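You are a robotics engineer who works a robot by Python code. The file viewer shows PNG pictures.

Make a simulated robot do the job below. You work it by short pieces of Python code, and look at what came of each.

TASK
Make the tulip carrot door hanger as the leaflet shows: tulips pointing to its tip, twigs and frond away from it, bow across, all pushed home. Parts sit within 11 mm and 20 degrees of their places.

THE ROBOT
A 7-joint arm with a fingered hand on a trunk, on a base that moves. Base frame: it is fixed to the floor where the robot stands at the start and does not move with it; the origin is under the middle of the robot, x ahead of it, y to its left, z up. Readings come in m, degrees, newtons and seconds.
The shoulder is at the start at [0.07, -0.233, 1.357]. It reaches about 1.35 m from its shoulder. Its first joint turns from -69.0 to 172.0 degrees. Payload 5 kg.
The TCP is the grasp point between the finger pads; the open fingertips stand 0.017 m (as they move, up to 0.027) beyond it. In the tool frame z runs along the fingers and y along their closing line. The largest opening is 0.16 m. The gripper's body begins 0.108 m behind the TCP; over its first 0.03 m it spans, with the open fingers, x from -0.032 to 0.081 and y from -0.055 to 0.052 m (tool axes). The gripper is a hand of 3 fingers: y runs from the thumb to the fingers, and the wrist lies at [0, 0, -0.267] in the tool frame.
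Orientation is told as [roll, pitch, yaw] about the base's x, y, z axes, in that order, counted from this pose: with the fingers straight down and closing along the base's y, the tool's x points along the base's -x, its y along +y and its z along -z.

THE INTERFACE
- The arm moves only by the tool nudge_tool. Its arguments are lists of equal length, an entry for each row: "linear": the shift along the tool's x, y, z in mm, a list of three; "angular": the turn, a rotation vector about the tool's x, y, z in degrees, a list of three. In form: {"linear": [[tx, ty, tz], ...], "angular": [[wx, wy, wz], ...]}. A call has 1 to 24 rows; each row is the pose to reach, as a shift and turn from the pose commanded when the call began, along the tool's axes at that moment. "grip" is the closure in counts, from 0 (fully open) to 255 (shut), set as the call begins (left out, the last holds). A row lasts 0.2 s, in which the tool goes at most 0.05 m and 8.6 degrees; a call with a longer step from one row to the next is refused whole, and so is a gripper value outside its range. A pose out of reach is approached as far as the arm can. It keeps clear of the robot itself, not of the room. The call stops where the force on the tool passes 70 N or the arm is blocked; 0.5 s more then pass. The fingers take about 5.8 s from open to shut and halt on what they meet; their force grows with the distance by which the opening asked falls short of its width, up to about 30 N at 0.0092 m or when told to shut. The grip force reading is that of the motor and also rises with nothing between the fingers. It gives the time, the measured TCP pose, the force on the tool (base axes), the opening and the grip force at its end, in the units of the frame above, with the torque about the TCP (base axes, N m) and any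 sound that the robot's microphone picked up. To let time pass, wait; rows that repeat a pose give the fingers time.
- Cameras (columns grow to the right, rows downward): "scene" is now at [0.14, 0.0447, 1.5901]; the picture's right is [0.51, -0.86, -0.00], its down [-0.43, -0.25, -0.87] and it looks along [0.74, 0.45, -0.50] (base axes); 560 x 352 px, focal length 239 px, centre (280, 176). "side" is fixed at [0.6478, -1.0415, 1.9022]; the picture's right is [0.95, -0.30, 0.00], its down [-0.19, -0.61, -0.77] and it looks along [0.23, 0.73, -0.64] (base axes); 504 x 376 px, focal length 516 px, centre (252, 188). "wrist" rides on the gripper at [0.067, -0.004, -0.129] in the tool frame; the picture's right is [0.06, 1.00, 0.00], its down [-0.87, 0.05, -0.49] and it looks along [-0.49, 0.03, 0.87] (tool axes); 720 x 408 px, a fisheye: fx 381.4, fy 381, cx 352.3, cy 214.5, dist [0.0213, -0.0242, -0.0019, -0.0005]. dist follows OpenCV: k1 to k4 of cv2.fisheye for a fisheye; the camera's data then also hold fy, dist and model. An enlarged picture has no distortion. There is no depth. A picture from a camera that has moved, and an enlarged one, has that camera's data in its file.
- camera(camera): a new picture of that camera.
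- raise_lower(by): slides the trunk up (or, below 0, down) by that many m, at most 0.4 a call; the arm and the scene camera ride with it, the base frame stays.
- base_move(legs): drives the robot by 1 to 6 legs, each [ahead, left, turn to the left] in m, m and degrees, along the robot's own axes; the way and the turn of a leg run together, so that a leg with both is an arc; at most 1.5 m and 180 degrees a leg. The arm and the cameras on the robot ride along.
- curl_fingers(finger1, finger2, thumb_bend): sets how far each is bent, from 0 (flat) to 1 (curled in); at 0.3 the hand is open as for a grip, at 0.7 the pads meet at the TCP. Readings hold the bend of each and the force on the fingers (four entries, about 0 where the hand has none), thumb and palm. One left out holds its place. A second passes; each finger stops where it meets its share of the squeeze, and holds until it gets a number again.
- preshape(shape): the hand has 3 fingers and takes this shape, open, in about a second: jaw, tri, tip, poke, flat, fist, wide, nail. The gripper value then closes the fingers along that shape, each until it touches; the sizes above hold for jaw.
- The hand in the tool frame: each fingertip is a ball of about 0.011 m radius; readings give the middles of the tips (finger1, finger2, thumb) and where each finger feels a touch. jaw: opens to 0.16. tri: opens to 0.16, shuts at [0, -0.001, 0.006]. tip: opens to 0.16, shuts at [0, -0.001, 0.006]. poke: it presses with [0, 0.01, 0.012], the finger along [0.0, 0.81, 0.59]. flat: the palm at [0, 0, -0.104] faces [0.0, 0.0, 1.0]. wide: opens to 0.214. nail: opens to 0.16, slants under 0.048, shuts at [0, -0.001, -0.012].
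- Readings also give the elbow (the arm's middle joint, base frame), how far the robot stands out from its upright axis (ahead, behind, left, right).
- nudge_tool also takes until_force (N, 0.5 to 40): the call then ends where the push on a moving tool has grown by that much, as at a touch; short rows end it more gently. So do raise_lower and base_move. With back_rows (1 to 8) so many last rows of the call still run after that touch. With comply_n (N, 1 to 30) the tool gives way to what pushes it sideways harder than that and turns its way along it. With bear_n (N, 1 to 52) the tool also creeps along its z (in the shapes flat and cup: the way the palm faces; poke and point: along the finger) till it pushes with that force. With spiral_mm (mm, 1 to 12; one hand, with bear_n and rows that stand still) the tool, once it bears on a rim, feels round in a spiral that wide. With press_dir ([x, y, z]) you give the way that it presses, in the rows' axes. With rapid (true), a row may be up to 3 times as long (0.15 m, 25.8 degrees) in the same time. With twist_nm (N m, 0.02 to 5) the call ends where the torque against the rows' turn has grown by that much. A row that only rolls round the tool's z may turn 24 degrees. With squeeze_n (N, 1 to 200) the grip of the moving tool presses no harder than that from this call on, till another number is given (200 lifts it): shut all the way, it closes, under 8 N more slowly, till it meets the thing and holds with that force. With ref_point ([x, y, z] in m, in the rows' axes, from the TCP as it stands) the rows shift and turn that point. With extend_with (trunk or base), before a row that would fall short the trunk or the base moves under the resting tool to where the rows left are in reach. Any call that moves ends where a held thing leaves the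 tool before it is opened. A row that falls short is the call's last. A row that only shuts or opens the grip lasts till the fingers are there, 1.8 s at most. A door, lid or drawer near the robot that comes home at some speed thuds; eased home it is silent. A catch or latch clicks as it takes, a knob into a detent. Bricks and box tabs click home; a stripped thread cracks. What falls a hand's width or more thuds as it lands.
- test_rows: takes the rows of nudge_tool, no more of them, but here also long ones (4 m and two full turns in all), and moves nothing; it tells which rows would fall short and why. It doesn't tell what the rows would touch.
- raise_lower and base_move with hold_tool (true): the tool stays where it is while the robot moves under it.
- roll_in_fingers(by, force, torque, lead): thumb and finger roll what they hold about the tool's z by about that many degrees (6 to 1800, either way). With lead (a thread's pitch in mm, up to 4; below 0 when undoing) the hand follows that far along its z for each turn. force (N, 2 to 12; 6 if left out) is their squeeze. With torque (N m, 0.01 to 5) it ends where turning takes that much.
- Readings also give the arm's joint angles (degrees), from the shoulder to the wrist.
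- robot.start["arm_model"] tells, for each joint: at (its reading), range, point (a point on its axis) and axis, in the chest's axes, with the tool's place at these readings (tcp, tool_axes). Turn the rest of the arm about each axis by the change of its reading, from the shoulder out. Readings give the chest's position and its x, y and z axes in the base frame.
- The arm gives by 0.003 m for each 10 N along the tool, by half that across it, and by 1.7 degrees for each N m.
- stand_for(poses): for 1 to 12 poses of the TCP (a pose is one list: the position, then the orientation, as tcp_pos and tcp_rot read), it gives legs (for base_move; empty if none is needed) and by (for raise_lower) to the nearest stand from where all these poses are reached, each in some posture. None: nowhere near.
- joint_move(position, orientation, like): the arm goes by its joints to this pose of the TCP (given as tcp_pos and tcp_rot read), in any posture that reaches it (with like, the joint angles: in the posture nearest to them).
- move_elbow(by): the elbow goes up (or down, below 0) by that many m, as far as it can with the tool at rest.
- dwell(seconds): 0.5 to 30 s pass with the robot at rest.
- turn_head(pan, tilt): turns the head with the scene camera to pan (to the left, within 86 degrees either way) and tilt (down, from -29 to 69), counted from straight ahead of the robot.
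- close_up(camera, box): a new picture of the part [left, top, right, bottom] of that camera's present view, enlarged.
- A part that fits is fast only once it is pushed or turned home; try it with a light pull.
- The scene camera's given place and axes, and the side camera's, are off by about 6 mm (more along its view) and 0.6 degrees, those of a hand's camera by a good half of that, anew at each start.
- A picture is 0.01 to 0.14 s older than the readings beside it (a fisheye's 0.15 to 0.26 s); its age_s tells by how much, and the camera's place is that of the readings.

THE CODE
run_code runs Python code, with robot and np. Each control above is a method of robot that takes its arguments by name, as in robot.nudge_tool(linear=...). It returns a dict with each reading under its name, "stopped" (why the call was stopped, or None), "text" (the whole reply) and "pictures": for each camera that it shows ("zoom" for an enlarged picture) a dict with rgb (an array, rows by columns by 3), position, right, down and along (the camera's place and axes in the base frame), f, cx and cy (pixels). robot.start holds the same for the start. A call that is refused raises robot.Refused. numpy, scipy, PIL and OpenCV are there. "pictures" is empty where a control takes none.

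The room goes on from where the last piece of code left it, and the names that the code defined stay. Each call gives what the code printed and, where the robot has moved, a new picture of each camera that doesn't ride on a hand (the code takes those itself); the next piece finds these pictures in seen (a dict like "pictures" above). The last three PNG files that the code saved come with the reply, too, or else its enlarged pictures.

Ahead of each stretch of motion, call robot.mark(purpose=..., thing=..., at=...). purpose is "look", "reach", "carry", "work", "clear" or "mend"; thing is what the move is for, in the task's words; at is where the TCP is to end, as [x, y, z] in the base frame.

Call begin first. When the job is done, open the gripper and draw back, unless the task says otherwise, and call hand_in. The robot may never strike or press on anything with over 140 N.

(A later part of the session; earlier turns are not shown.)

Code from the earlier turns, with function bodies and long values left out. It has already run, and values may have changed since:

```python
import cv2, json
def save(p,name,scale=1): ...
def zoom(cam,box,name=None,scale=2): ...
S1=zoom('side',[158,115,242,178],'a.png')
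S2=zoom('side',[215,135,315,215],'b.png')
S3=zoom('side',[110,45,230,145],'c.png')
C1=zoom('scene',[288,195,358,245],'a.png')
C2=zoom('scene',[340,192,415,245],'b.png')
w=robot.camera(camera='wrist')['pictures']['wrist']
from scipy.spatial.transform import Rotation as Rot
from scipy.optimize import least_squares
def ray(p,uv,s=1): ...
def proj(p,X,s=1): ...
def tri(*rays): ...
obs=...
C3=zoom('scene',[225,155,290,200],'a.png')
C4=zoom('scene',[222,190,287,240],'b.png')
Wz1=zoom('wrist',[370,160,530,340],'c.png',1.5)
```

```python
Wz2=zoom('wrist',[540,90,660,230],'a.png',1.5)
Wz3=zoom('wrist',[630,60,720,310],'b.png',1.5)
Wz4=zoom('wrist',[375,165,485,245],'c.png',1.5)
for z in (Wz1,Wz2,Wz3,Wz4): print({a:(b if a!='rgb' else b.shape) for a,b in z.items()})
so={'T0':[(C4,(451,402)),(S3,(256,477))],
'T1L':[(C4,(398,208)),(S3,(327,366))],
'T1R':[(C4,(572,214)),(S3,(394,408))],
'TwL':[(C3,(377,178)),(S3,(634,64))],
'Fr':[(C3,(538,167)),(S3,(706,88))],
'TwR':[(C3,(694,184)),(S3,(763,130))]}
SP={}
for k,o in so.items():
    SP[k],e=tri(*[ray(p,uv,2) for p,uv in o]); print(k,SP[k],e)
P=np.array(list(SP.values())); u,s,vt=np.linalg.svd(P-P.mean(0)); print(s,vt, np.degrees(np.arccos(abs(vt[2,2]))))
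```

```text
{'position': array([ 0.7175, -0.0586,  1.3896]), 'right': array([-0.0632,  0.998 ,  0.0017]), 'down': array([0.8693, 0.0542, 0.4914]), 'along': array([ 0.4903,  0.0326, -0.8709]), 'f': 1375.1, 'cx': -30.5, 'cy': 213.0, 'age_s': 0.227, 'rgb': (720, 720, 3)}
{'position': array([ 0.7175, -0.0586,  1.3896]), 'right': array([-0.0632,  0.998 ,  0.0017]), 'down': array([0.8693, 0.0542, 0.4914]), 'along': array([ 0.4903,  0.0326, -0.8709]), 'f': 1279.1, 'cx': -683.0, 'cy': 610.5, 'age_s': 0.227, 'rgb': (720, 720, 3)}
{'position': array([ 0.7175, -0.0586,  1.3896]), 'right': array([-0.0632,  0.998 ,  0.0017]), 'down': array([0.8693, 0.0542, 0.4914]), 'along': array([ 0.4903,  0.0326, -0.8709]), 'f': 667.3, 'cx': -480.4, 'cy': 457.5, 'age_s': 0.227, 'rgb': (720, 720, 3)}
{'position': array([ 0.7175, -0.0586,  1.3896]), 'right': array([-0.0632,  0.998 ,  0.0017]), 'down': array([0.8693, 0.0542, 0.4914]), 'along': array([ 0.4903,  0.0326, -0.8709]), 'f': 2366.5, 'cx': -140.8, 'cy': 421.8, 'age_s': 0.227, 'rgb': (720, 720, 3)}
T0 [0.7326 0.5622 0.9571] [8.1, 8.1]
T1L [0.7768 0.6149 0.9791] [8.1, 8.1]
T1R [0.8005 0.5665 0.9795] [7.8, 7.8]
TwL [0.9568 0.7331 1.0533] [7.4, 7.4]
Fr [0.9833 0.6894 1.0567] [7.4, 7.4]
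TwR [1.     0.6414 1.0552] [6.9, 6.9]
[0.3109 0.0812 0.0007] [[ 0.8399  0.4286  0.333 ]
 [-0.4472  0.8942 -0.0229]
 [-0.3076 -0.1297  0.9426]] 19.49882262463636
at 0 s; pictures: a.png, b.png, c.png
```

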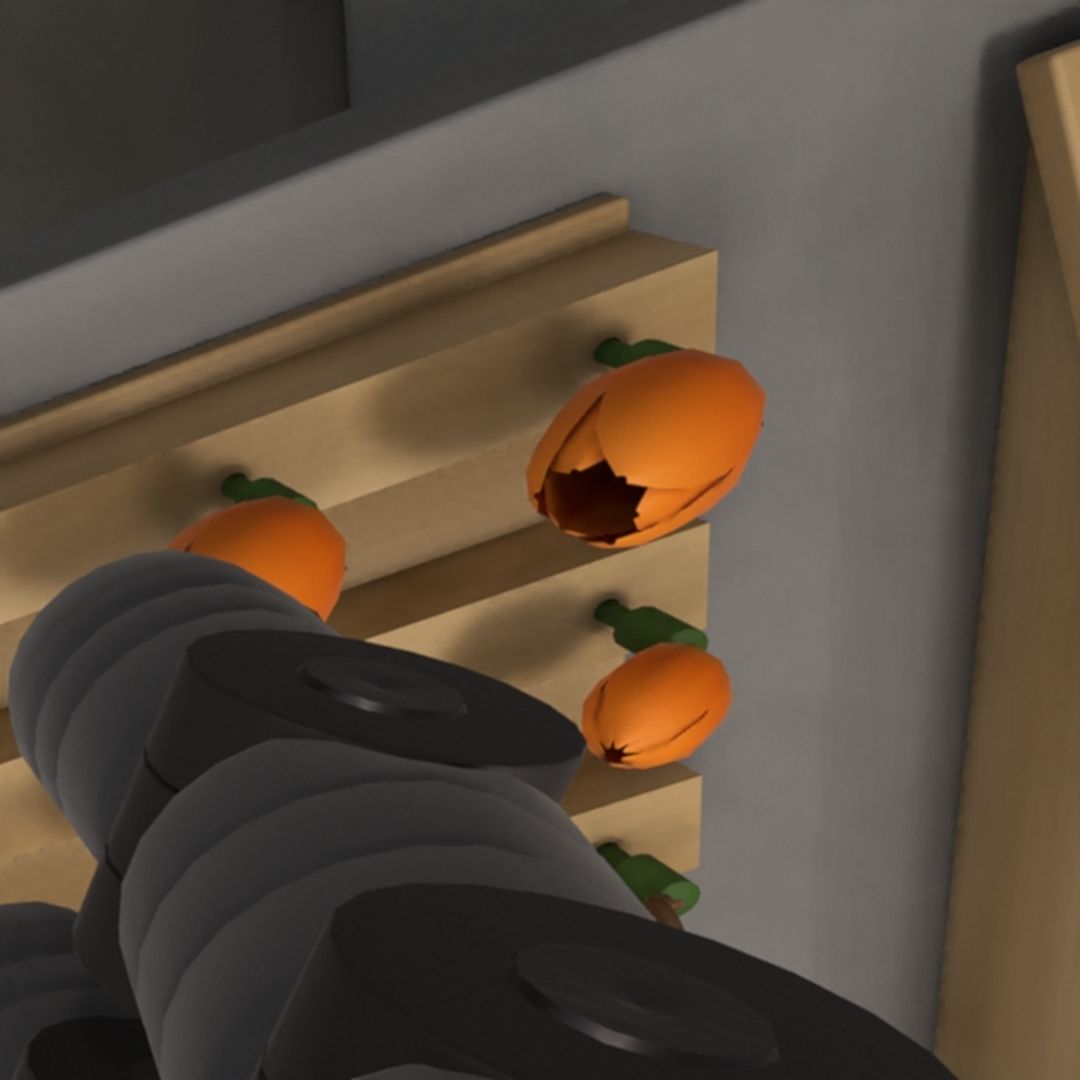

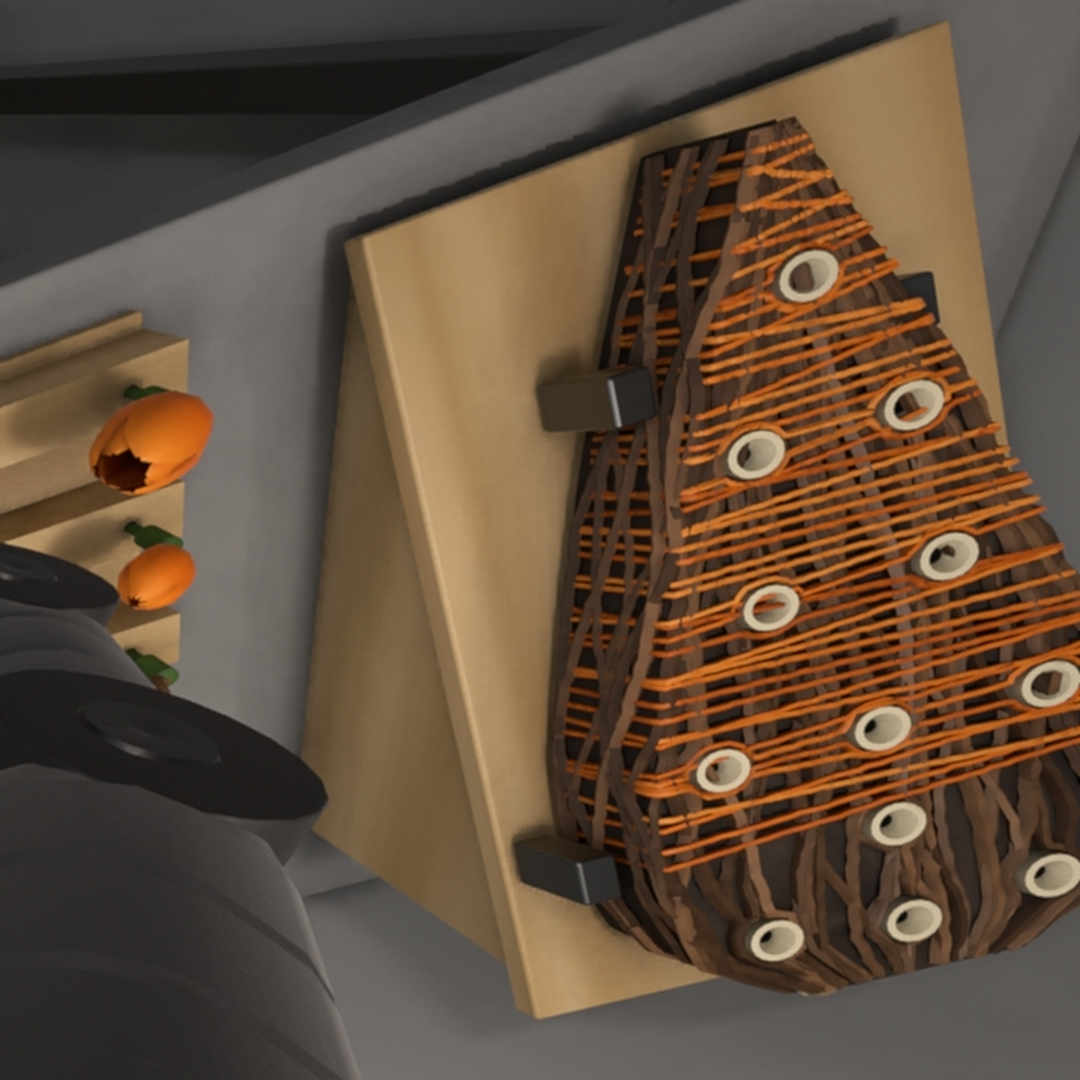

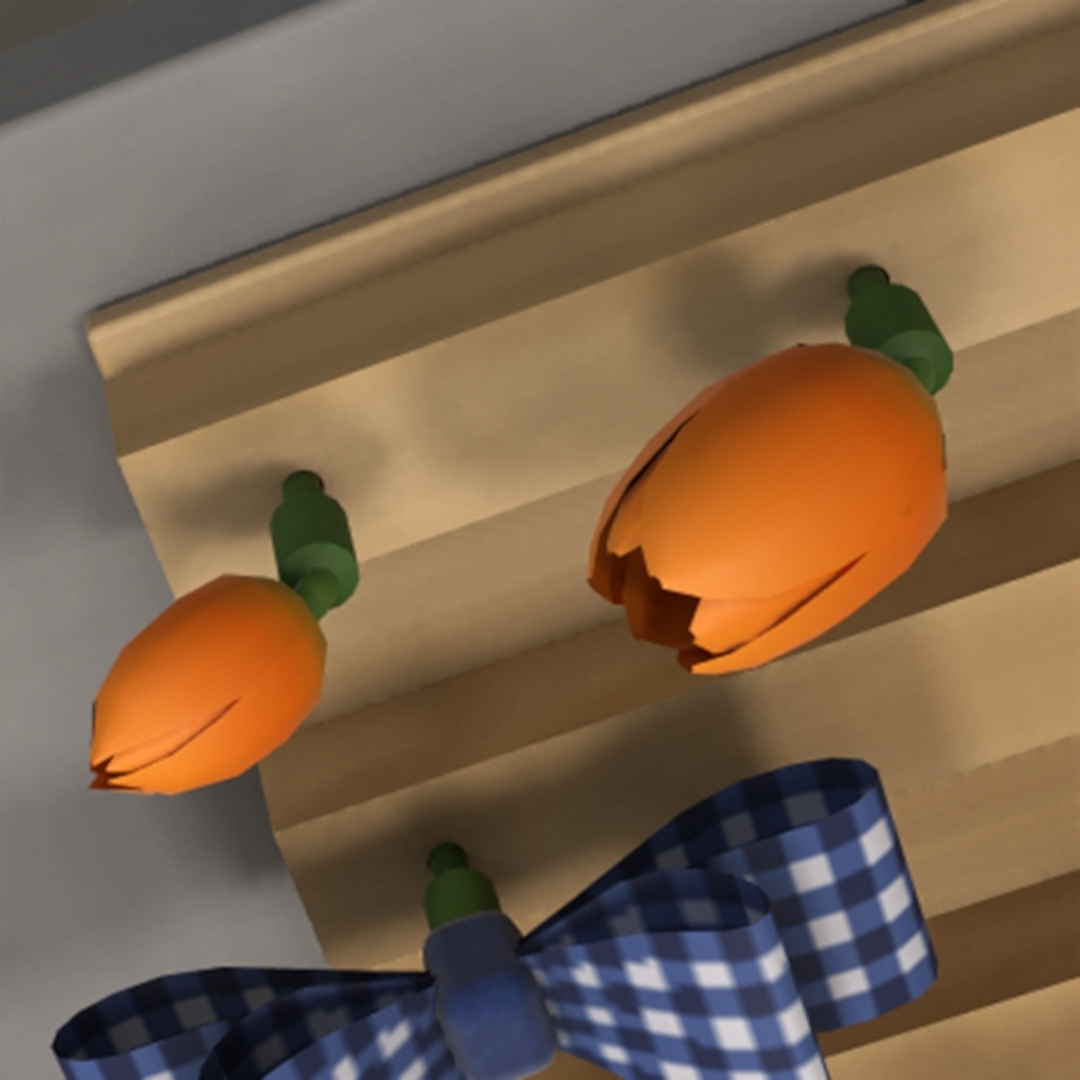

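```python
OB=[]  # (name, cam, pic, uv, scale, sigma_px)
def meta(p): return {k:v for k,v in p.items() if k!='rgb'}
def add(cam,p,s,d,sig=1.5):
    for k,uv in d.items(): OB.append((k,cam,meta(p),np.array(uv,float),s,sig))
add('scene',C1,2,{'twA':(239,229),'s1':(238,391),'L1':(237,565),'L2':(553,579),'s2':(874,591),'L3':(534,402),'L4':(833,413),'fr':(797,247),'s1tip':(376,238),'rk':(149,599)})
add('scene',C2,2,{'L5':(437,610),'s3':(748,623),'bow':(670,453),'twBtop':(614,227),'frtop':(70,207),'s3tip':(932,471),'s2tip':(292,448)})
add('scene',C3,2,{'TwL':(377,178),'Fr':(538,167),'TwR':(694,184),'Bw':(517,282),'T3L':(305,393),'T3M':(497,399),'T3R':(690,404),'T2L':(357,580),'T2R':(571,586),'bBR':(902,172)})
add('scene',C4,2,{'T0':(451,402),'T1L':(398,208),'T1R':(572,214),'bFL':(66,690)})
add('side',S1,2,{'twA':(579,205),'L1':(149,423),'L2':(352,566),'s2':(568,717),'L3':(567,451),'L4':(784,594),'s2tip':(655,601),'s1tip':(435,194),'rk':(51,411)})
add('side',S2,2,{'fr':(287,183),'L5':(125,503),'s3':(318,638),'bow':(488,529),'twB':(662,418),'twBtop':(666,353),'frtop':(287,119),'s3tip':(405,551)})
add('side',S3,2,{'T0':(256,477),'T1L':(327,366),'T1R':(394,408),'TwL':(634,64),'Fr':(706,88),'TwR':(763,130),'bFL':(56,555),'bBR':(948,183)})
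add('wrist',Wz1,1.5,{'twB':(416,659),'L4':(981,237),'twBtop':(433,717),'s3tip':(135,405),'s2tip':(869,148)})
add('wrist',Wz2,1.5,{'L1':(609,351),'L2':(236,487),'s1':(609,612),'twA':(610,854),'s1tip':(614,754),'rk':(717,251)})
add('wrist',Wz3,1.5,{'T0':(809,276),'T1R':(756,454),'T1L':(914,405),'T2R':(771,608),'T2L':(949,556),'T3R':(724,770),'T3M':(883,728),'T3L':(1051,684),'Bw':(898,823),'TwR':(777,940),'Fr':(914,919),'TwL':(1053,875),'bFL':(946,22),'bBR':(540,1017)})
add('wrist',Wz4,1.5,{'s3':(303,488),'L5':(868,284),'bow':(446,859)},2.5)
CAL={c:np.zeros(6) for c in('scene','side','wrist')}
def corr(p,cam,e=None):
    e=CAL[cam] if e is None else e
    R=np.array([p['right'],p['down'],p['along']]).T
    u,_,vt=np.linalg.svd(R);R=u@vt
    R2=R@Rot.from_rotvec(e[3:]).as_matrix()
    q=dict(p);q['position']=np.array(p['position'])+R@e[:3];q['right'],q['down'],q['along']=R2.T
    return q
feet=['twA','s1','L1','L2','s2','L3','L4','fr','L5','s3','bow','twB']
socks=['T0','T1L','T1R','T2L','T2R','T3L','T3M','T3R','Bw','TwL','Fr','TwR']
def BA():
    names=sorted({o[0] for o in OB})
    X0=np.array([tri(*[ray(corr(o[2],o[1]),o[3],o[4]) for o in OB if o[0]==n])[0] for n in names])
    cams=list(CAL)
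    def res(x):
        E={c:x[6*i:6*i+6] for i,c in enumerate(cams)};X=dict(zip(names,x[18:].reshape(-1,3)))
        r=[(proj(corr(p,c,E[c]),X[n],s)-uv)/sg for n,c,p,uv,s,sg in OB]
        for c in cams:
            k=0.55 if c=='wrist' else 1
            r.append(E[c]/(k*np.array([.004,.004,.007,.007,.007,.007])))
        z=np.array([X[n][2] for n in feet]); r.append((z-z.mean())/0.0003)
        return np.concatenate(r)
    sol=least_squares(res,np.concatenate([np.concatenate([CAL[c] for c in cams]),X0.ravel()]),x_scale=0.001)
    for i,c in enumerate(cams): CAL[c]=sol.x[6*i:6*i+6]; print(c,CAL[c][:3]*1000,np.degrees(CAL[c][3:]))
    print('rms',np.sqrt(np.mean(sol.fun**2)),'max',np.abs(sol.fun).max())
    return dict(zip(names,sol.x[18:].reshape(-1,3)))
X=BA()
d=X['L1']-X['s3']; az=np.arctan2(d[1],d[0])-np.pi/2; print(np.degrees(az))
U=np.array([np.cos(az),np.sin(az),0]);V=np.array([-np.sin(az),np.cos(az),0]);Z=np.array([0,0,1.])
for n in X: print(n,X[n],np.array([X[n]@U,X[n]@V]))
P=np.array([X[n] for n in socks]); u,s,vt=np.linalg.svd(P-P.mean(0)); print(s,vt, np.degrees(np.arccos(abs(vt[2,2]))))
print((P-P[0])@vt.T*1000)
```

```text
scene [-2.7385 -2.7948  8.357 ] [-0.1412 -0.191   0.568 ]
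side [ 0.5435  0.4708 -0.3397] [-0.3504 -0.1508  0.0227]
wrist [-1.0862 -0.7658 -0.48  ] [-0.0677 -0.0674 -0.1775]
rms 0.46941948943798356 max 1.722937514588466
26.381110288288887
Bw [0.9405 0.6733 1.033 ] [1.1417 0.1853]
Fr [0.9805 0.6928 1.0496] [1.1863 0.185 ]
L1 [0.8039 0.3594 0.8966] [ 0.8798 -0.0352]
L2 [0.844  0.2787 0.8966] [ 0.8799 -0.1254]
L3 [0.9111 0.3118 0.8967] [ 0.9548 -0.1255]
L4 [0.9513 0.2313 0.8967] [ 0.955  -0.2155]
L5 [0.924  0.117  0.8966] [ 0.8798 -0.3057]
T0 [0.731 0.569 0.949] [0.9077 0.185 ]
T1L [0.7747 0.6206 0.9718] [0.9698 0.2117]
T1R [0.7988 0.5725 0.9715] [0.97  0.158]
T2L [0.8303 0.6532 0.9943] [1.0341 0.2162]
T2R [0.8583 0.598  0.9941] [1.0346 0.1543]
T3L [0.8758 0.7058 1.0178] [1.0982 0.2431]
T3M [0.9014 0.6536 1.0176] [1.098 0.185]
T3R [0.9271 0.6017 1.0176] [1.0979 0.127 ]
TwL [0.9536 0.7358 1.0472] [1.1812 0.2354]
TwR [0.9979 0.6455 1.0476] [1.1808 0.1349]
bBR [1.0802 0.6199 1.0208] [1.2432 0.0753]
bFL [0.6344 0.6424 0.881 ] [0.8537 0.2936]
bow [1.0309 0.0696 0.8966] [ 0.9545 -0.3958]
fr [1.0231 0.2666 0.8967] [ 1.035  -0.2158]
frtop [1.0235 0.2662 0.9246] [ 1.0351 -0.2163]
rk [0.779  0.3749 0.8961] [ 0.8644 -0.0103]
s1 [0.8713 0.3928 0.8967] [ 0.9551 -0.0353]
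s1tip [0.8887 0.3572 0.9569] [ 0.9549 -0.0749]
s2 [0.8839 0.1976 0.8967] [ 0.8797 -0.2157]
s2tip [0.9019 0.1631 0.9565] [ 0.8805 -0.2546]
s3 [0.9641 0.0363 0.8966] [ 0.8798 -0.3958]
s3tip [0.9821 0.0019 0.9568] [ 0.8806 -0.4347]
twA [0.9428 0.4284 0.8967] [ 1.035  -0.0351]
twB [1.1033 0.1053 0.8967] [ 1.0352 -0.3959]
twBtop [1.1032 0.105  0.924 ] [ 1.035  -0.3961]
[0.3264 0.1231 0.0009] [[ 0.8424  0.419   0.3387]
 [-0.4452  0.8954 -0.0002]
 [ 0.3034  0.1506 -0.9409]] 19.79978708397872
[[  0.       0.       0.    ]
 [ 66.1978  26.6466  -0.4025]
 [ 66.1951 -27.0686  -0.0489]
 [134.3446  31.1148   0.1537]
 [134.6521 -30.8003   0.5076]
 [202.6237  57.9099  -0.185 ]
 [202.2676  -0.1955  -0.1007]
 [202.1449 -58.1448  -0.114 ]
 [248.6292   0.0173   0.2515]
 [290.7015  50.1281   0.2466]
 [296.1746  -0.3277  -0.2626]
 [290.2808 -50.3489  -0.2361]]
at 0 s; pictures: none, as the robot has not moved
```

```python
def onz(r,z): o,d=r; return o+d*(z-o[2])/d[2]
def onplane(r,P0,n): o,d=r; return o+d*((P0-o)@n)/(d@n)
def uvz(p): return np.array([p@U,p@V,p[2]])
sc=corr(robot.start['pictures']['scene'],'scene')
for n,uv,z in [('table FL',(195,248),0.868),('table BL',(222,186),0.868),('table F right',(559,266),0.868),('floor corner',(240,279),0),('floor left wall',(215,351),0),('leaflet L',(441,245),0.868),('leaflet back',(423,215),0.868)]:
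    print(n,uvz(onz(ray(sc,uv),z)))
# part profile in rack plane (lean, z)
c1=corr(C1,'scene');c2=corr(C2,'scene')
def prof(p,name,pts):
    for k,uv in pts.items():
        q=onplane(ray(p,uv,2),X[name],U)-X[name]; print(name,k,round(-q@V*1000,1),round(q[2]*1000,1))
prof(c1,'L2',{'collarL':(539,530),'collarR':(581,530),'pegL':(543,572),'pegR':(564,572),'colBot':(558,550),'colTop':(562,500),'bloomL':(571,460),'bloomBot':(640,524),'bloomTop':(700,366),'tip':(768,434),'ctr':(665,445)})
prof(c1,'s2',{'bloomL':(902,475),'ctr':(970,468),'tip':(1047,431),'colTop':(887,513),'colBot':(882,563)})
prof(c2,'bow',{'knotTop':(696,328),'knotBot':(698,388),'knotL':(668,345),'knotR':(730,345),'loopL':(467,300),'loopR':(938,400),'loopTop':(830,250)})
prof(c2,'twB',{'a':(645,228),'b':(672,172),'c':(770,213),'d':(1026,131)})
prof(c2,'fr',{'a':(135,178),'b':(430,37)})
AM=robot.start['arm_model']
q0=np.array(AM['at']);PT=np.array(AM['point']);AX=np.array(AM['axis']);AX/=np.linalg.norm(AX,axis=1)[:,None];RG=np.array(AM['range'])
def fk(q,full=False):
    R=np.eye(3);t=np.zeros(3);pts=[];axs=[]
    for i in range(7):
        pts.append(R@PT[i]+t);axs.append(R@AX[i])
        Ri=cv2.Rodrigues(AX[i]*np.radians(q[i]-q0[i]))[0]
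        t=R@(PT[i]-Ri@PT[i])+t;R=R@Ri
    p=R@np.array(AM['tcp'])+t;Rt=R@np.array(AM['tool_axes']).T
    return (p,Rt,np.array(pts),np.array(axs)) if full else (p,Rt)
print(fk(np.zeros(7),True))
a=zoom('side',[120,20,215,165],'a.png')
b=zoom('scene',[395,95,525,215],'b.png')
HS=a;HC=b
```

```text
table FL [0.8119 0.3826 0.868 ]
table BL [1.2757 0.4071 0.868 ]
table F right [ 0.8084 -0.9606  0.868 ]
floor corner [1.3202 0.3997 0.    ]
floor left wall [0.83   0.4399 0.    ]
leaflet L [ 0.887  -0.5947  0.868 ]
leaflet back [ 1.0746 -0.6056  0.868 ]
L2 collarL -5.1 17.6
L2 collarR 6.6 18.3
L2 pegL -2.9 1.7
L2 pegR 3.0 2.0
L2 colBot 0.7 10.3
L2 colTop 0.5 29.2
L2 bloomL 1.9 44.1
L2 bloomBot 22.9 21.4
L2 bloomTop 34.2 79.7
L2 tip 54.9 56.4
L2 ctr 27.2 50.9
s2 bloomL 2.6 43.5
s2 ctr 20.6 47.0
s2 tip 39.5 61.4
s2 colTop 0.2 29.4
s2 colBot 1.0 10.6
bow knotTop -2.4 50.4
bow knotBot 3.1 26.7
bow knotL -9.4 43.4
bow knotR 9.1 44.2
bow loopL -72.9 58.2
bow loopR 76.0 25.4
bow loopTop 30.7 82.3
twB a 10.2 27.4
twB b 14.3 50.8
twB c 49.1 35.3
twB d 122.1 71.7
fr a 20.5 41.3
fr b 107.7 101.8
(array([ 0.0699, -0.2331, -1.3454]), array([[-0.0001,  1.    ,  0.005 ],
       [ 1.    ,  0.    , -0.0028],
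       [-0.0028,  0.0049, -1.    ]]), array([[ 0.0634, -0.1416,  0.0012],
       [ 0.0635, -0.2295,  0.0014],
       [ 0.0642, -0.2299, -0.1671],
       [ 0.1038, -0.2309, -0.56  ],
       [ 0.0681, -0.2321, -0.9845],
       [ 0.0686, -0.2323, -1.0787],
       [ 0.0689, -0.2325, -1.1337]]), array([[ 0.    , -1.    ,  0.0027],
       [-1.    , -0.    , -0.0048],
       [ 0.0048, -0.0027, -1.    ],
       [ 0.0001, -1.    ,  0.0027],
       [-1.    , -0.0001, -0.0049],
       [-0.    , -1.    ,  0.0027],
       [ 0.0049, -0.0028, -1.    ]]))
at 0 s; pictures: a.png, b.png
```

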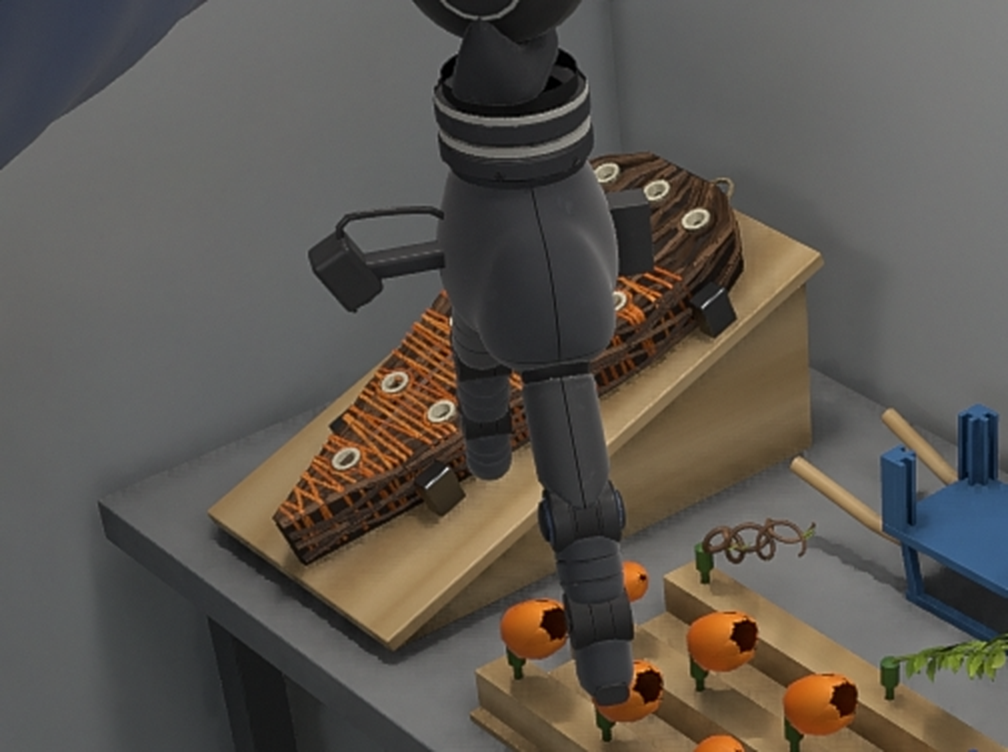

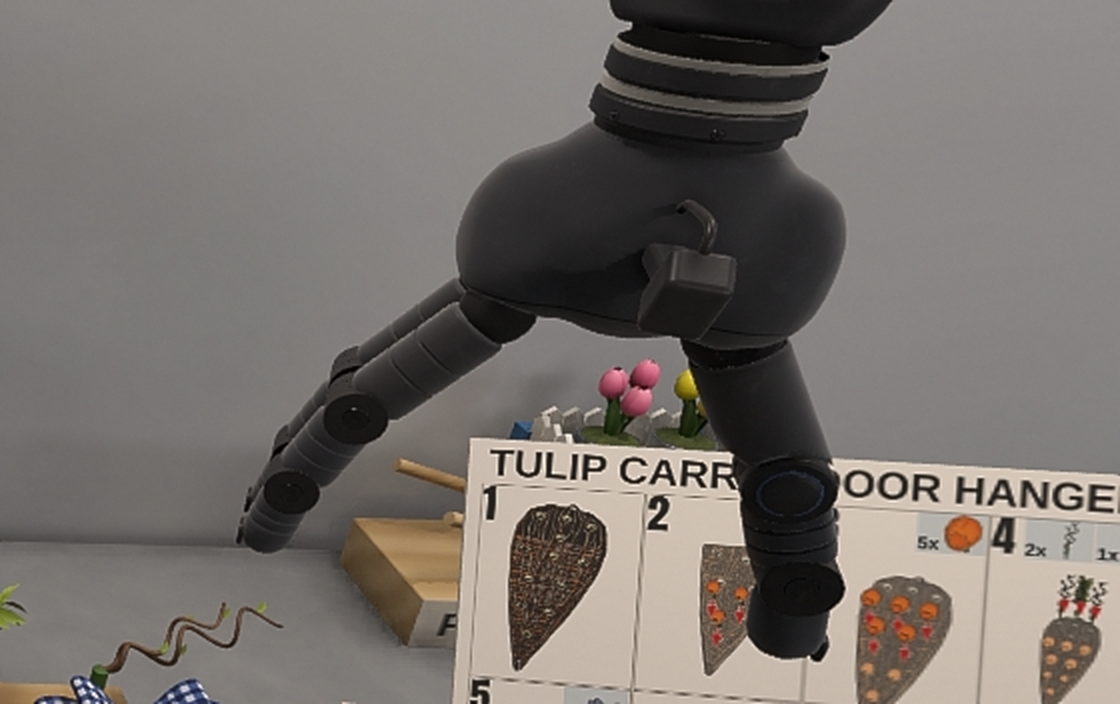

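```python
tl=np.radians(20)
N=Z*np.cos(tl)-U*np.sin(tl); UP=U*np.cos(tl)+Z*np.sin(tl)
def toolR(a,n,th,opt=1):
    th=np.radians(th)
    z=-n*np.cos(th)+a*np.sin(th); x=opt*(-a*np.cos(th)-n*np.sin(th))
    return np.array([x,np.cross(z,x),z]).T
R00=np.diag([-1.,1,-1])
def R2rpy(R): return Rot.from_matrix(R@R00.T).as_euler('xyz',degrees=True)
def rpy2R(r): return Rot.from_euler('xyz',r,degrees=True).as_matrix()@R00
def ik(p,R,q,it=60,center=0.0):
    q=np.array(q,float);mid=RG.mean(1);hw=(RG[:,1]-RG[:,0])/2
    for k in range(it):
        pp,RR,pts,axs=fk(q,True)
        e=np.concatenate([p-pp,0.3*cv2.Rodrigues(R@RR.T)[0].ravel()])
        if np.linalg.norm(e)<2e-4 and (center==0 or k>6): return q,True
        J=np.vstack([np.cross(axs,pp-pts).T,0.3*axs.T])
        Ji=J.T@np.linalg.inv(J@J.T+1e-4*np.eye(6))
        dq=Ji@e
        if center and k<5: dq+=(np.eye(7)-Ji@J)@(-center*((q-mid)/hw)**5)
        m=np.abs(dq).max()
        if m>0.3:dq*=0.3/m
        q=np.clip(q+np.degrees(dq),RG[:,0],RG[:,1])
    return q,False
def tochest(p,R,b):
    Rb=Rot.from_euler('z',b[2],degrees=True).as_matrix()
    return Rb.T@(p-np.array([b[0],b[1],b[3]])),Rb.T@R
rng=np.random.default_rng(0)
def sols(p,R,b,n=40):
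    pc,Rc=tochest(p,R,b);out=[]
    for i in range(n):
        q,ok=ik(pc,Rc,rng.uniform(RG[:,0],RG[:,1]))
        if ok: out.append(q)
    return np.array(sorted(out,key=lambda q:(q[5]>0,q[2])))
bp=0.30*U+0.05*V; b=[bp[0],bp[1],26.4,1.45]
print(b)
for nm,p,R in [('rack A',X['s2']+0.02*Z,toolR(-V,Z,25)),('carrot A',X['T2L']+0.02*N,toolR(-UP,N,25)),('twig A',X['Fr']+0.02*N,toolR(UP,N,15))]:
    print(nm,R2rpy(R));s=sols(p,R,b);print(np.round(s[::max(1,len(s)//10)]))
```

```text
[np.float64(0.24654049819195384), np.float64(0.17809487008688143), 26.4, 1.45]
rack A [ -0.     -25.     -63.6189]
[]
carrot A [   0.       -5.     -153.6189]
[[ 118.  -13. -147.   90.  -24.   32.  -74.]
 [ 110.   -5. -132.   88.  -46.   27.  -86.]
 [ 110.   -5. -131.   88.  -47.   26.  -86.]
 [ 104.   -1. -122.   87.  -59.   21.  -92.]
 [ 101.    1. -118.   86.  -63.   19.  -95.]
 [  90.    4. -101.   83.  -80.    7. -101.]
 [  88.    4.  -97.   82.  -84.    4. -103.]]
twig A [  0.     -35.      26.3811]
[[  80.   10.  -85.   89.  -84.  -43.   75.]
 [  80.   10.  -85.   89.  -84.  -43.   75.]
 [  80.   10.  -85.   89.  -84.  -43.   75.]
 [  54.    4.  -70.   89.   84. -110. -105.]
 [  54.    4.  -70.   89.   84. -110. -105.]
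 [  51.    3.  -65.   90.   76. -107. -101.]
 [  51.    3.  -65.   90.   76. -107. -101.]
 [  46.    3.  -58.   93.   60. -103.  -92.]
 [  43.    2.  -54.   94.   48. -101.  -83.]
 [  42.    2.  -52.   95.   42. -101.  -79.]
 [  36.   -2.  -39.   97.   -0.  -99.  -51.]
 [  36.   -2.  -39.   97.   -1.  -99.  -50.]
 [  36.   -2.  -38.   97.   -3.  -99.  -49.]
 [  35.   -7.  -28.   95.  -37. -100.  -25.]]
at 0 s; pictures: none, as the robot has not moved
```

```python
SH=np.array([0.0635,-0.2295,0.0014]);L1,L2,L3,L4,EO=0.5612,0.4247,0.0942,0.2667,0.0377
g7=np.radians(np.arange(-172,173,3.));g6=np.radians(np.arange(-115,116,3.))
def chain(p,R,a7,a6):
    z=R[:,2];P6=p-L4*z
    # undo j7
    xt=np.cos(a7)[...,None]*R[:,0]-np.sin(a7)[...,None]*R[:,1]
    A6=-xt
    d=np.cos(a6)[...,None]*z-np.sin(a6)[...,None]*np.cross(A6,z)
    A5=np.cross(d,A6)
    P5=P6-L3*d; w=P5-SH
    e=np.cross(A5,d)
    a5=np.arctan2(-(w*e).sum(-1),(w*d).sum(-1))
    a5=(a5+np.pi/2)%np.pi-np.pi/2
    f=np.cos(a5)[...,None]*d-np.sin(a5)[...,None]*e
    E=P5-L2*f-EO*A5
    return np.linalg.norm(E-SH,axis=-1)-np.hypot(L1,EO),a5,f,A5,E
def allsol(p,R):
    a7,a6=np.meshgrid(g7,g6,indexing='ij')
    h,a5,*_=chain(p,R,a7,a6)
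    A=[];B=[]
    m=(h[:,1:]*h[:,:-1]<0)&(abs(a5[:,1:]-a5[:,:-1])<1);t=h[:,:-1][m]/(h[:,:-1][m]-h[:,1:][m]);A.append(a7[:,:-1][m]);B.append(a6[:,:-1][m]+t*np.radians(3))
    m=(h[1:]*h[:-1]<0)&(abs(a5[1:]-a5[:-1])<1);t=h[:-1][m]/(h[:-1][m]-h[1:][m]);A.append(a7[:-1][m]+t*np.radians(3));B.append(a6[:-1][m])
    a7=np.concatenate(A);a6=np.concatenate(B)
    if not len(a7): return np.zeros((0,7)),np.zeros((0,3))
    h,a5,f,A5,E=chain(p,R,a7,a6)
    A4=np.cross(A5,f); r=(E-SH)/np.linalg.norm(E-SH,axis=1)[:,None]
    o=np.arctan2(EO,L1); up=np.cos(o)*r-np.sin(o)*np.cross(A4,r)
    a4=np.arctan2((np.cross(up,f)*A4).sum(1),(up*f).sum(1))
    M=np.stack([np.cross(-A4,-up),-A4,-up],-1)
    e=-Rot.from_matrix(M).as_euler('YXZ')
    Q=np.degrees(np.column_stack([e,a4,a5,a6,a7]))
    ok=((Q>=RG[:,0])&(Q<=RG[:,1])).all(1)&(abs(h)<0.005)
    return Q[ok],E[ok]
def marg(Q): return np.minimum(Q-RG[:,0],RG[:,1]-Q).min(1)
Q,E=allsol(*fk(q0));i=np.argsort(Q[:,2]);print(np.round(Q[i][::4]))
import time;t0=time.time()
def keyposes(th,opt=-1):
    K=[]
    for n in ['L1','s3','s1']:
        K.append((n,X[n]+0.022*Z,toolR(-V,Z,th,opt)));K.append((n+'up',X[n]+0.14*Z,toolR(-V,Z,th,opt)))
    for n in ['T0','T3L']:
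        K.append((n,X[n]+0.012*N,toolR(-UP,N,th,opt)));K.append((n+'up',X[n]+0.1*N,toolR(-UP,N,th,opt)))
    K.append(('twA',X['twA']+0.022*Z,toolR(-V,Z,10,opt)));K.append(('twB',X['twB']+0.022*Z,toolR(-V,Z,10,opt)))
    K.append(('TwL',X['TwL']+0.012*N,toolR(UP,N,10,opt)))
    return K
K=keyposes(20);res=[]
for bu in (0.1,0.2,0.3):
  for bv in (-0.15,-0.05,0.05):
    for hd in (0,26,50,75):
      for hz in (1.356,1.53):
        bp=bu*U+bv*V;b=[bp[0],bp[1],hd,hz];m1=[];m2=[]
        for n,p,R in K:
            Q,E=allsol(*tochest(p,R,b));m=marg(Q) if len(Q) else np.zeros(0)
            f=Q[:,5]>-50
            m1.append(m[f].max() if f.any() else -1);m2.append(m[~f].max() if (~f).any() else -1)
        res.append((bu,bv,hd,hz,np.round(m1),np.round(m2)))
print(time.time()-t0,[k[0] for k in K])
for j in (4,5):
    for r in sorted(res,key=lambda r:-r[j].min()-0.01*r[j].mean())[:8]: print(r[:4],r[j])
    print()
```

```text
[[ 145.    8. -146.   99.  -38.   47.   86.]
 [ 140.   12. -137.   98.  -51.   44.   80.]
 [ 133.   18. -124.   96.  -67.   38.   74.]]
2.752660036087036 ['L1', 'L1up', 's3', 's3up', 's1', 's1up', 'T0', 'T0up', 'T3L', 'T3Lup', 'twA', 'twB', 'TwL']
(0.1, 0.05, 75, 1.53) [19. 19. 31. 33. 23. 23. 19. 14. 23. 22. 27. 28. 25.]
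(0.1, 0.05, 75, 1.356) [20. 18. 31. 28. 23. 21. 16. 14. 23. 22. 30. 36. 18.]
(0.1, -0.05, 75, 1.53) [13. 14. 31. 29. 18. 17. 22. 17. 20. 19. 25. 27. 25.]
(0.2, 0.05, 75, 1.53) [14. 15. 28. 23. 18. 19. 20. 13. 20. 16. 24. 27. 20.]
(0.1, -0.05, 50, 1.53) [14. 12. 16. 16. 14. 12. 24. 23. 19. 19. 20. 25. 27.]
(0.2, 0.05, 50, 1.53) [11. 11. 19. 20. 13. 11. 24. 21. 23. 21. 18. 27. 25.]
(0.2, -0.05, 50, 1.53) [13. 13. 11. 12. 13. 13. 23. 23. 21. 20. 20. 21. 24.]
(0.1, 0.05, 50, 1.53) [14. 10. 23. 22. 15. 10. 24. 23. 21. 20. 20. 29. 29.]

(0.1, -0.15, 50, 1.53) [-1. -1. -1. -1. -1. -1.  4. -1. 17. 11.  6.  5. 23.]
(0.1, 0.05, 26, 1.53) [-1. -1.  5. -1.  3. -1.  4. -1.  4.  4. 11. 15. 14.]
(0.1, -0.05, 50, 1.53) [-1. -1.  0. -1. -1. -1.  1. -1. 13.  1.  5.  7. 29.]
(0.1, 0.05, 50, 1.53) [-1. -1.  4. -1. -1. -1. -1. -1.  6. -1.  4. 10. 29.]
(0.1, -0.05, 26, 1.53) [-1. -1.  2. -1.  3. -1.  6. -1. -1. -1. 13. 12.  5.]
(0.1, -0.15, 75, 1.53) [-1. -1. -1. -1. -1. -1. -1. -1.  6. -1.  1.  3. 29.]
(0.1, 0.05, 75, 1.53) [-1. -1.  6. -1. -1. -1. -1. -1. -1. -1.  1.  9. 23.]
(0.1, -0.05, 75, 1.53) [-1. -1.  2. -1. -1. -1. -1. -1.  1. -1.  1.  6. 25.]
at 0 s; pictures: none, as the robot has not moved
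```

```python
def show(r,keys=('stopped','clock','tcp_pos','tcp_rot','wrist_force','moment','finger_gap','grip_force','finger forces','fingertips','joint angles')):
    print('; '.join(f"{k}={np.array(r[k]).tolist() if not isinstance(r.get(k),(str,type(None))) else r.get(k)}" for k in keys if k in r))
pre=X['s3']+0.022*Z-0.11*toolR(-V,Z,20,-1)[:,2]
robot.mark(purpose='reach',thing='small tulip',at=pre.tolist())
r=robot.preshape(shape='tip');print(r['text']);LAST=r
a=zoom('side',[120,20,215,165],'a.png')
b=zoom('scene',[395,95,525,215],'b.png')
w=robot.camera(camera='wrist')['pictures']['wrist']; save(w,'c.png',1.5)
for f in (0,0.25,0.5,0.75,1):
    bp=f*(0.14*U+0.02*V);b=[bp[0],bp[1],60*f,1.356]
    o=[]
    for p,R in [(np.array(r['tcp_pos']),rpy2R(r['tcp_rot'])),(pre,toolR(-V,Z,20,-1))]:
        Q,E=allsol(*tochest(p,R,b));Q=Q[Q[:,5]>-50]
        o.append((np.round(marg(Q).max()),np.round(Q[marg(Q).argmax()])) if len(Q) else None)
    print(f,o)
```

```text
clock: 0.9
tcp_pos: [0.7827, -0.0544, 1.26]
tcp_rot: [0.1, 0.2, 0.0]
wrist_force: [-0.5, 0.3, -0.3]
moment: [0.01, 0.03, -0.04]
finger_gap: 0.16
grip_force: 0.0
shape: tip
bend: [0.3, 0.3, 0.3]
finger forces: [0.0, 0.0, 0.0, 0.1, 0.0, 0.0]
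fingertips: [[0.0148, 0.0902, 0.0068], [-0.0146, 0.0894, 0.0069], [-0.0006, -0.0917, 0.0049]]
joint angles: [122.5, 21.6, -107.5, 93.3, -83.7, 29.5, 68.7]
elbow: [0.5298, -0.406, 1.6366]
trunk travel left (down, up): [-0.747, 0.193]
robot x, y, heading: [0.0023, -0.0017, -0.1]
stands out: [0.845, 0.28, 0.28, 0.5]
chest position: [0.0075, -0.0047, 1.356]
chest axes: [[1.0, 0.0, -0.0049], [0.0, 1.0, 0.0027], [0.0049, -0.0027, 1.0]]
head pan, tilt: [30.8, 29.5]
0 [(np.float64(18.0), array([ 135.,   16., -129.,   95.,  -62.,   41.,   74.])), (np.float64(11.0), array([ 109.,  -11., -136.,   59.,  -71.,   26.,  -50.]))]
0.25 [(np.float64(13.0), array([ 140.,   37., -132.,  108.,  -71.,   34.,   77.])), (np.float64(12.0), array([ 113.,   12., -134.,   80.,  -72.,   16.,  -40.]))]
0.5 [(np.float64(10.0), array([153., -13., 136., 122.,  36.,  40., 107.])), (np.float64(7.0), array([ 117.,   36., -135.,   96.,  -77.,    8.,  -34.]))]
0.75 [(np.float64(13.0), array([153.,  -7., 114., 131.,  36.,  38.,  96.])), (np.float64(12.0), array([121., -11., 131., 114.,  27.,  18.,   5.]))]
1 [(np.float64(9.0), array([128.,   5.,  71., 135.,  69.,  35.,  86.])), (np.float64(21.0), array([117.,   1., 116., 123.,  33.,  10.,  -1.]))]
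at 1 s; pictures: scene, side, a.png, b.png, c.png
```

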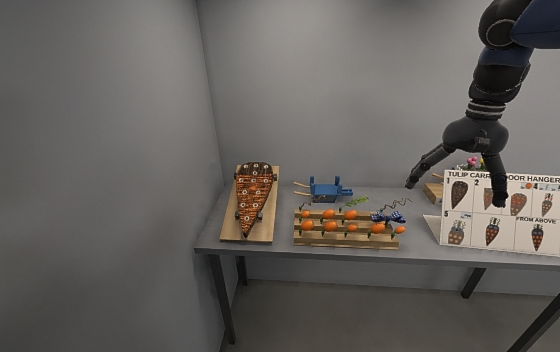

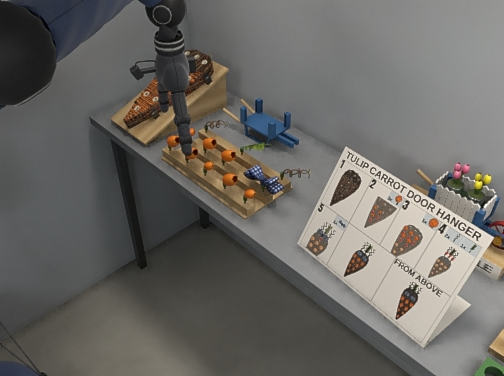

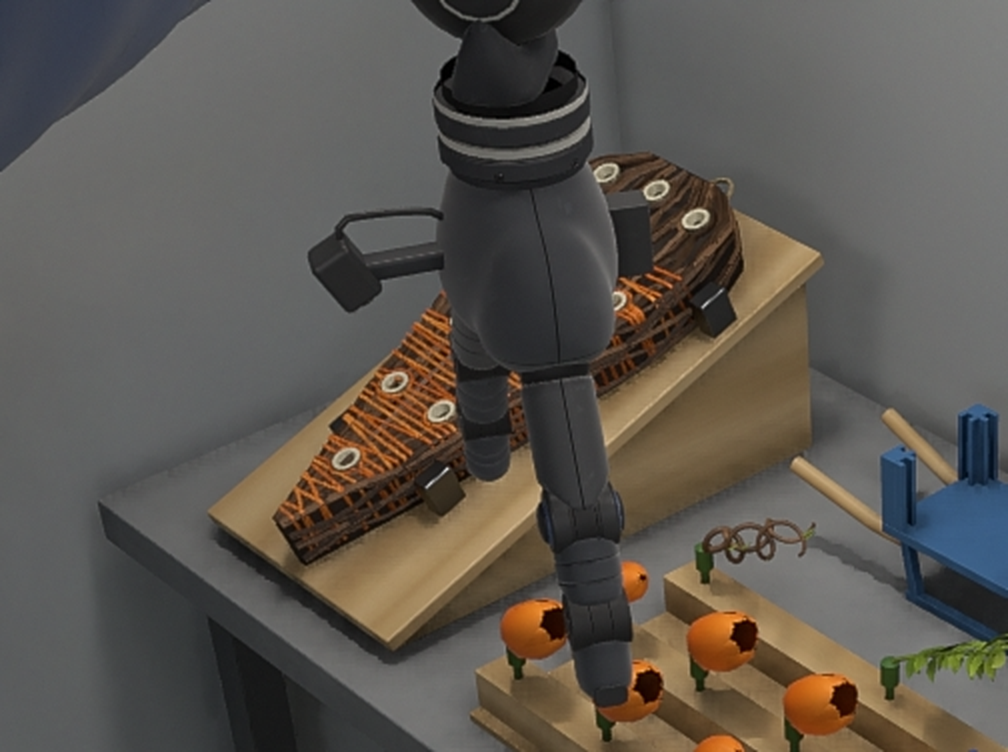

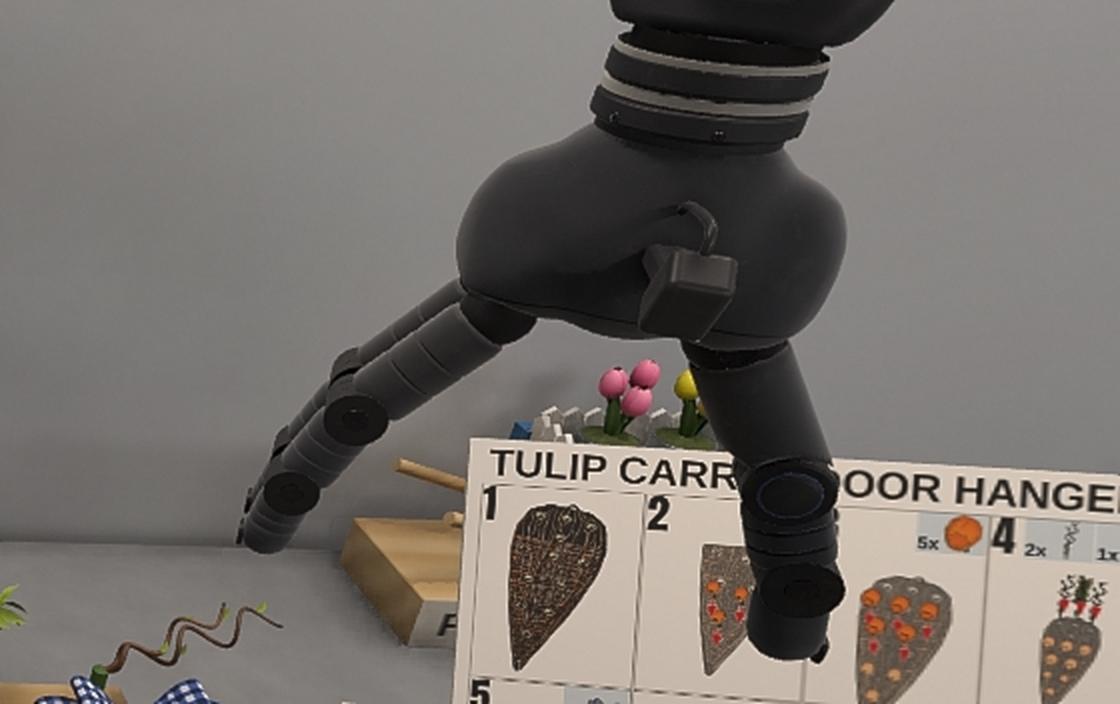

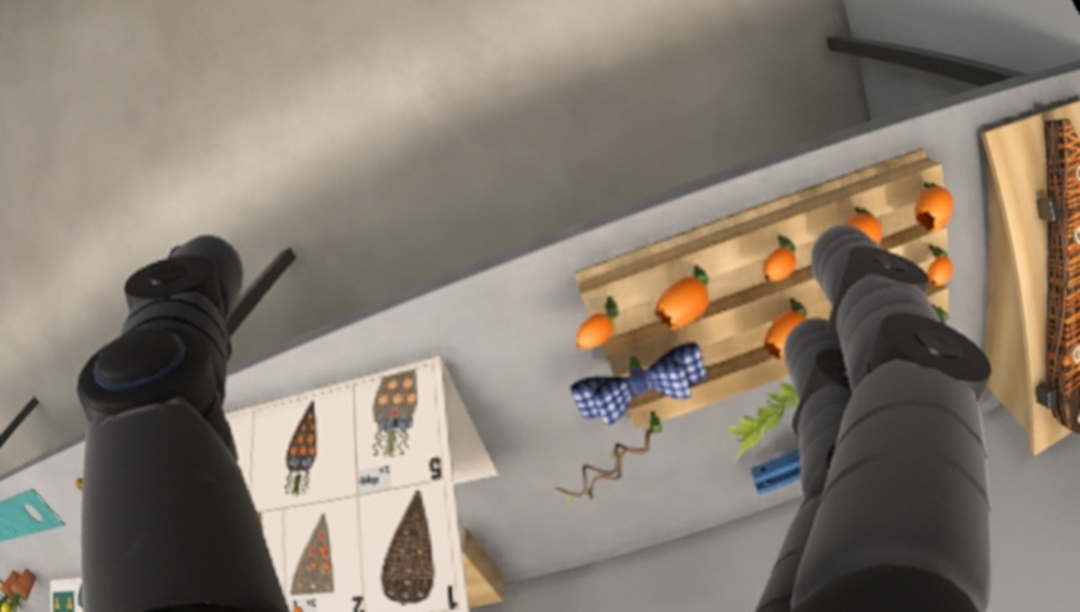

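```python
def fam(p,R,b):
    Q,E=allsol(*tochest(p,R,b));f=(Q[:,5]>-80)&(Q[:,2]<-60)&(Q[:,1]<85)
    return Q[f],E[f]
for th in (12,20):
  K=keyposes(th);res=[]
  for bu in (0.05,0.1,0.15,0.2,0.3):
   for bv in (-0.15,-0.05,0.02,0.08):
    for hd in (0,15,30,45,60):
      for hz in (1.2,1.356,1.53):
        bp=bu*U+bv*V;b=[bp[0],bp[1],hd,hz];m1=[]
        for n,p,R in K:
            Q,E=fam(p,R,b); m1.append(marg(Q).max() if len(Q) else -1)
            if m1[-1]<0:break
        res.append((bu,bv,hd,hz,np.round(m1)))
  print(th,[k[0] for k in K])
  for r in sorted(res,key=lambda r:-r[4].min()-0.01*r[4].mean())[:12]: print(r[:4],r[4])
```

```text
12 ['L1', 'L1up', 's3', 's3up', 's1', 's1up', 'T0', 'T0up', 'T3L', 'T3Lup', 'twA', 'twB', 'TwL']
(0.1, 0.08, 30, 1.53) [19. 15. 20. 15. 19. 17. 26. 24. 17. 20. 20. 22. 25.]
(0.15, 0.02, 30, 1.53) [19. 16. 20. 15. 18. 16. 25. 24. 16. 18. 19. 21. 22.]
(0.15, 0.08, 30, 1.53) [19. 16. 21. 14. 18. 17. 25. 25. 22. 23. 19. 21. 26.]
(0.2, 0.02, 30, 1.53) [19. 17. 18. 14. 18. 17. 25. 23. 19. 20. 20. 21. 23.]
(0.2, 0.08, 30, 1.53) [18. 17. 20. 13. 19. 18. 24. 24. 24. 23. 20. 22. 27.]
(0.3, 0.08, 15, 1.53) [16. 18. 20. 13. 19. 19. 18. 19. 13. 14. 19. 22. 16.]
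(0.05, 0.02, 45, 1.53) [19. 16. 20. 12. 19. 15. 24. 22. 21. 21. 20. 22. 29.]
(0.05, 0.08, 45, 1.53) [18. 14. 21. 12. 18. 15. 24. 22. 22. 21. 19. 22. 30.]
(0.2, -0.15, 45, 1.53) [18. 18. 16. 12. 19. 17. 24. 23. 19. 21. 18. 20. 23.]
(0.2, -0.05, 30, 1.53) [19. 17. 19. 14. 18. 17. 21. 21. 12. 14. 20. 21. 18.]
(0.3, 0.08, 15, 1.356) [20. 20. 13. 12. 19. 18. 19. 20. 13. 14. 18. 17. 15.]
(0.1, 0.08, 45, 1.53) [16. 14. 19. 11. 19. 15. 23. 22. 24. 22. 20. 22. 29.]
20 ['L1', 'L1up', 's3', 's3up', 's1', 's1up', 'T0', 'T0up', 'T3L', 'T3Lup', 'twA', 'twB', 'TwL']
(0.15, 0.08, 30, 1.53) [14. 13. 15. 11. 15. 12. 24. 24. 17. 20. 19. 21. 26.]
(0.3, 0.08, 15, 1.53) [14. 17. 15. 10. 16. 16. 19. 18. 10. 12. 19. 22. 16.]
(0.2, 0.08, 30, 1.53) [15. 14. 14.  9. 14. 12. 24. 25. 21. 22. 20. 22. 27.]
(0.2, 0.02, 30, 1.53) [15. 15. 15.  9. 14. 14. 25. 24. 16. 18. 20. 21. 23.]
(0.1, -0.05, 45, 1.53) [13. 11. 14.  9. 13. 11. 25. 23. 16. 18. 19. 21. 28.]
(0.15, 0.02, 30, 1.53) [15. 14. 16. 11. 15. 14. 24. 23.  9. 15. 19. 21. 22.]
(0.15, -0.05, 45, 1.53) [13. 13. 13.  8. 14. 13. 24. 24. 20. 20. 19. 21. 27.]
(0.05, 0.08, 45, 1.53) [15. 12. 16.  8. 14. 11. 23. 22. 18. 18. 19. 22. 30.]
(0.1, 0.02, 45, 1.53) [14. 11. 13.  8. 15. 11. 25. 23. 20. 18. 20. 21. 29.]
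(0.1, 0.08, 30, 1.53) [14. 14. 17. 11. 15. 13. 25. 24.  8. 16. 20. 22. 25.]
(0.2, -0.15, 45, 1.53) [15. 12. 12.  8. 15. 13. 23. 24. 16. 19. 18. 20. 23.]
(0.3, 0.08, 30, 1.53) [14. 14. 12.  7. 15. 14. 23. 25. 23. 24. 20. 19. 26.]
at 1 s; pictures: none, as the robot has not moved
```

```python
robot.mark(purpose='reach',thing='small tulip',at=[0.866,0.47,1.26])
r=robot.base_move(legs=[[0.19,0.08,30]]);print(r['text'])
r=robot.raise_lower(by=0.17,hold_tool=True);print(r['text']);LAST=r
w=robot.camera(camera='wrist')['pictures']['wrist']; save(w,'c.png',1.5)
```

```text
clock: 2.9
tcp_pos: [0.8531, 0.4789, 1.262]
tcp_rot: [0.1, 0.0, 30.9]
wrist_force: [-0.3, -0.6, 0.0]
moment: [-0.01, 0.03, 0.0]
finger_gap: 0.1601
grip_force: 0.1
shape: tip
bend: [0.3, 0.3, 0.3]
finger forces: [0.0, 0.0, 0.0, 0.1, 0.1, 0.0]
fingertips: [[0.0153, 0.0898, 0.0055], [-0.0143, 0.0906, 0.006], [-0.0006, -0.0917, 0.0049]]
joint angles: [122.6, 21.8, -107.5, 93.5, -83.8, 29.5, 68.7]
elbow: [0.8159, 0.0424, 1.6351]
trunk travel left (down, up): [-0.747, 0.193]
robot x, y, heading: [0.1535, 0.1189, 31.0]
stands out: [0.843, 0.28, 0.28, 0.504]
chest position: [0.1612, 0.125, 1.3566]
chest axes: [[0.8578, 0.514, -0.0038], [-0.514, 0.8578, 0.0036], [0.0051, -0.0012, 1.0]]
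head pan, tilt: [30.8, 29.5]
clock: 6.0
tcp_pos: [0.8551, 0.4805, 1.2603]
tcp_rot: [0.0, 0.1, 30.9]
wrist_force: [0.7, -0.2, -0.8]
moment: [0.0, 0.02, 0.01]
finger_gap: 0.1601
grip_force: 0.1
shape: tip
bend: [0.3, 0.3, 0.3]
finger forces: [0.1, 0.0, 0.1, 0.0, 0.0, 0.0]
fingertips: [[0.0153, 0.0898, 0.0055], [-0.0143, 0.0906, 0.006], [-0.0006, -0.0917, 0.0049]]
joint angles: [112.0, 22.8, -111.0, 98.2, -75.1, 18.1, 74.1]
elbow: [0.8583, 0.058, 1.7142]
trunk travel left (down, up): [-0.917, 0.023]
robot x, y, heading: [0.1535, 0.1188, 31.0]
stands out: [0.84, 0.28, 0.28, 0.512]
chest position: [0.1628, 0.1251, 1.5254]
chest axes: [[0.8579, 0.5139, -0.005], [-0.5138, 0.8579, 0.0028], [0.0057, 0.0002, 1.0]]
head pan, tilt: [30.8, 29.5]
at 6 s; pictures: scene, side, c.png
```

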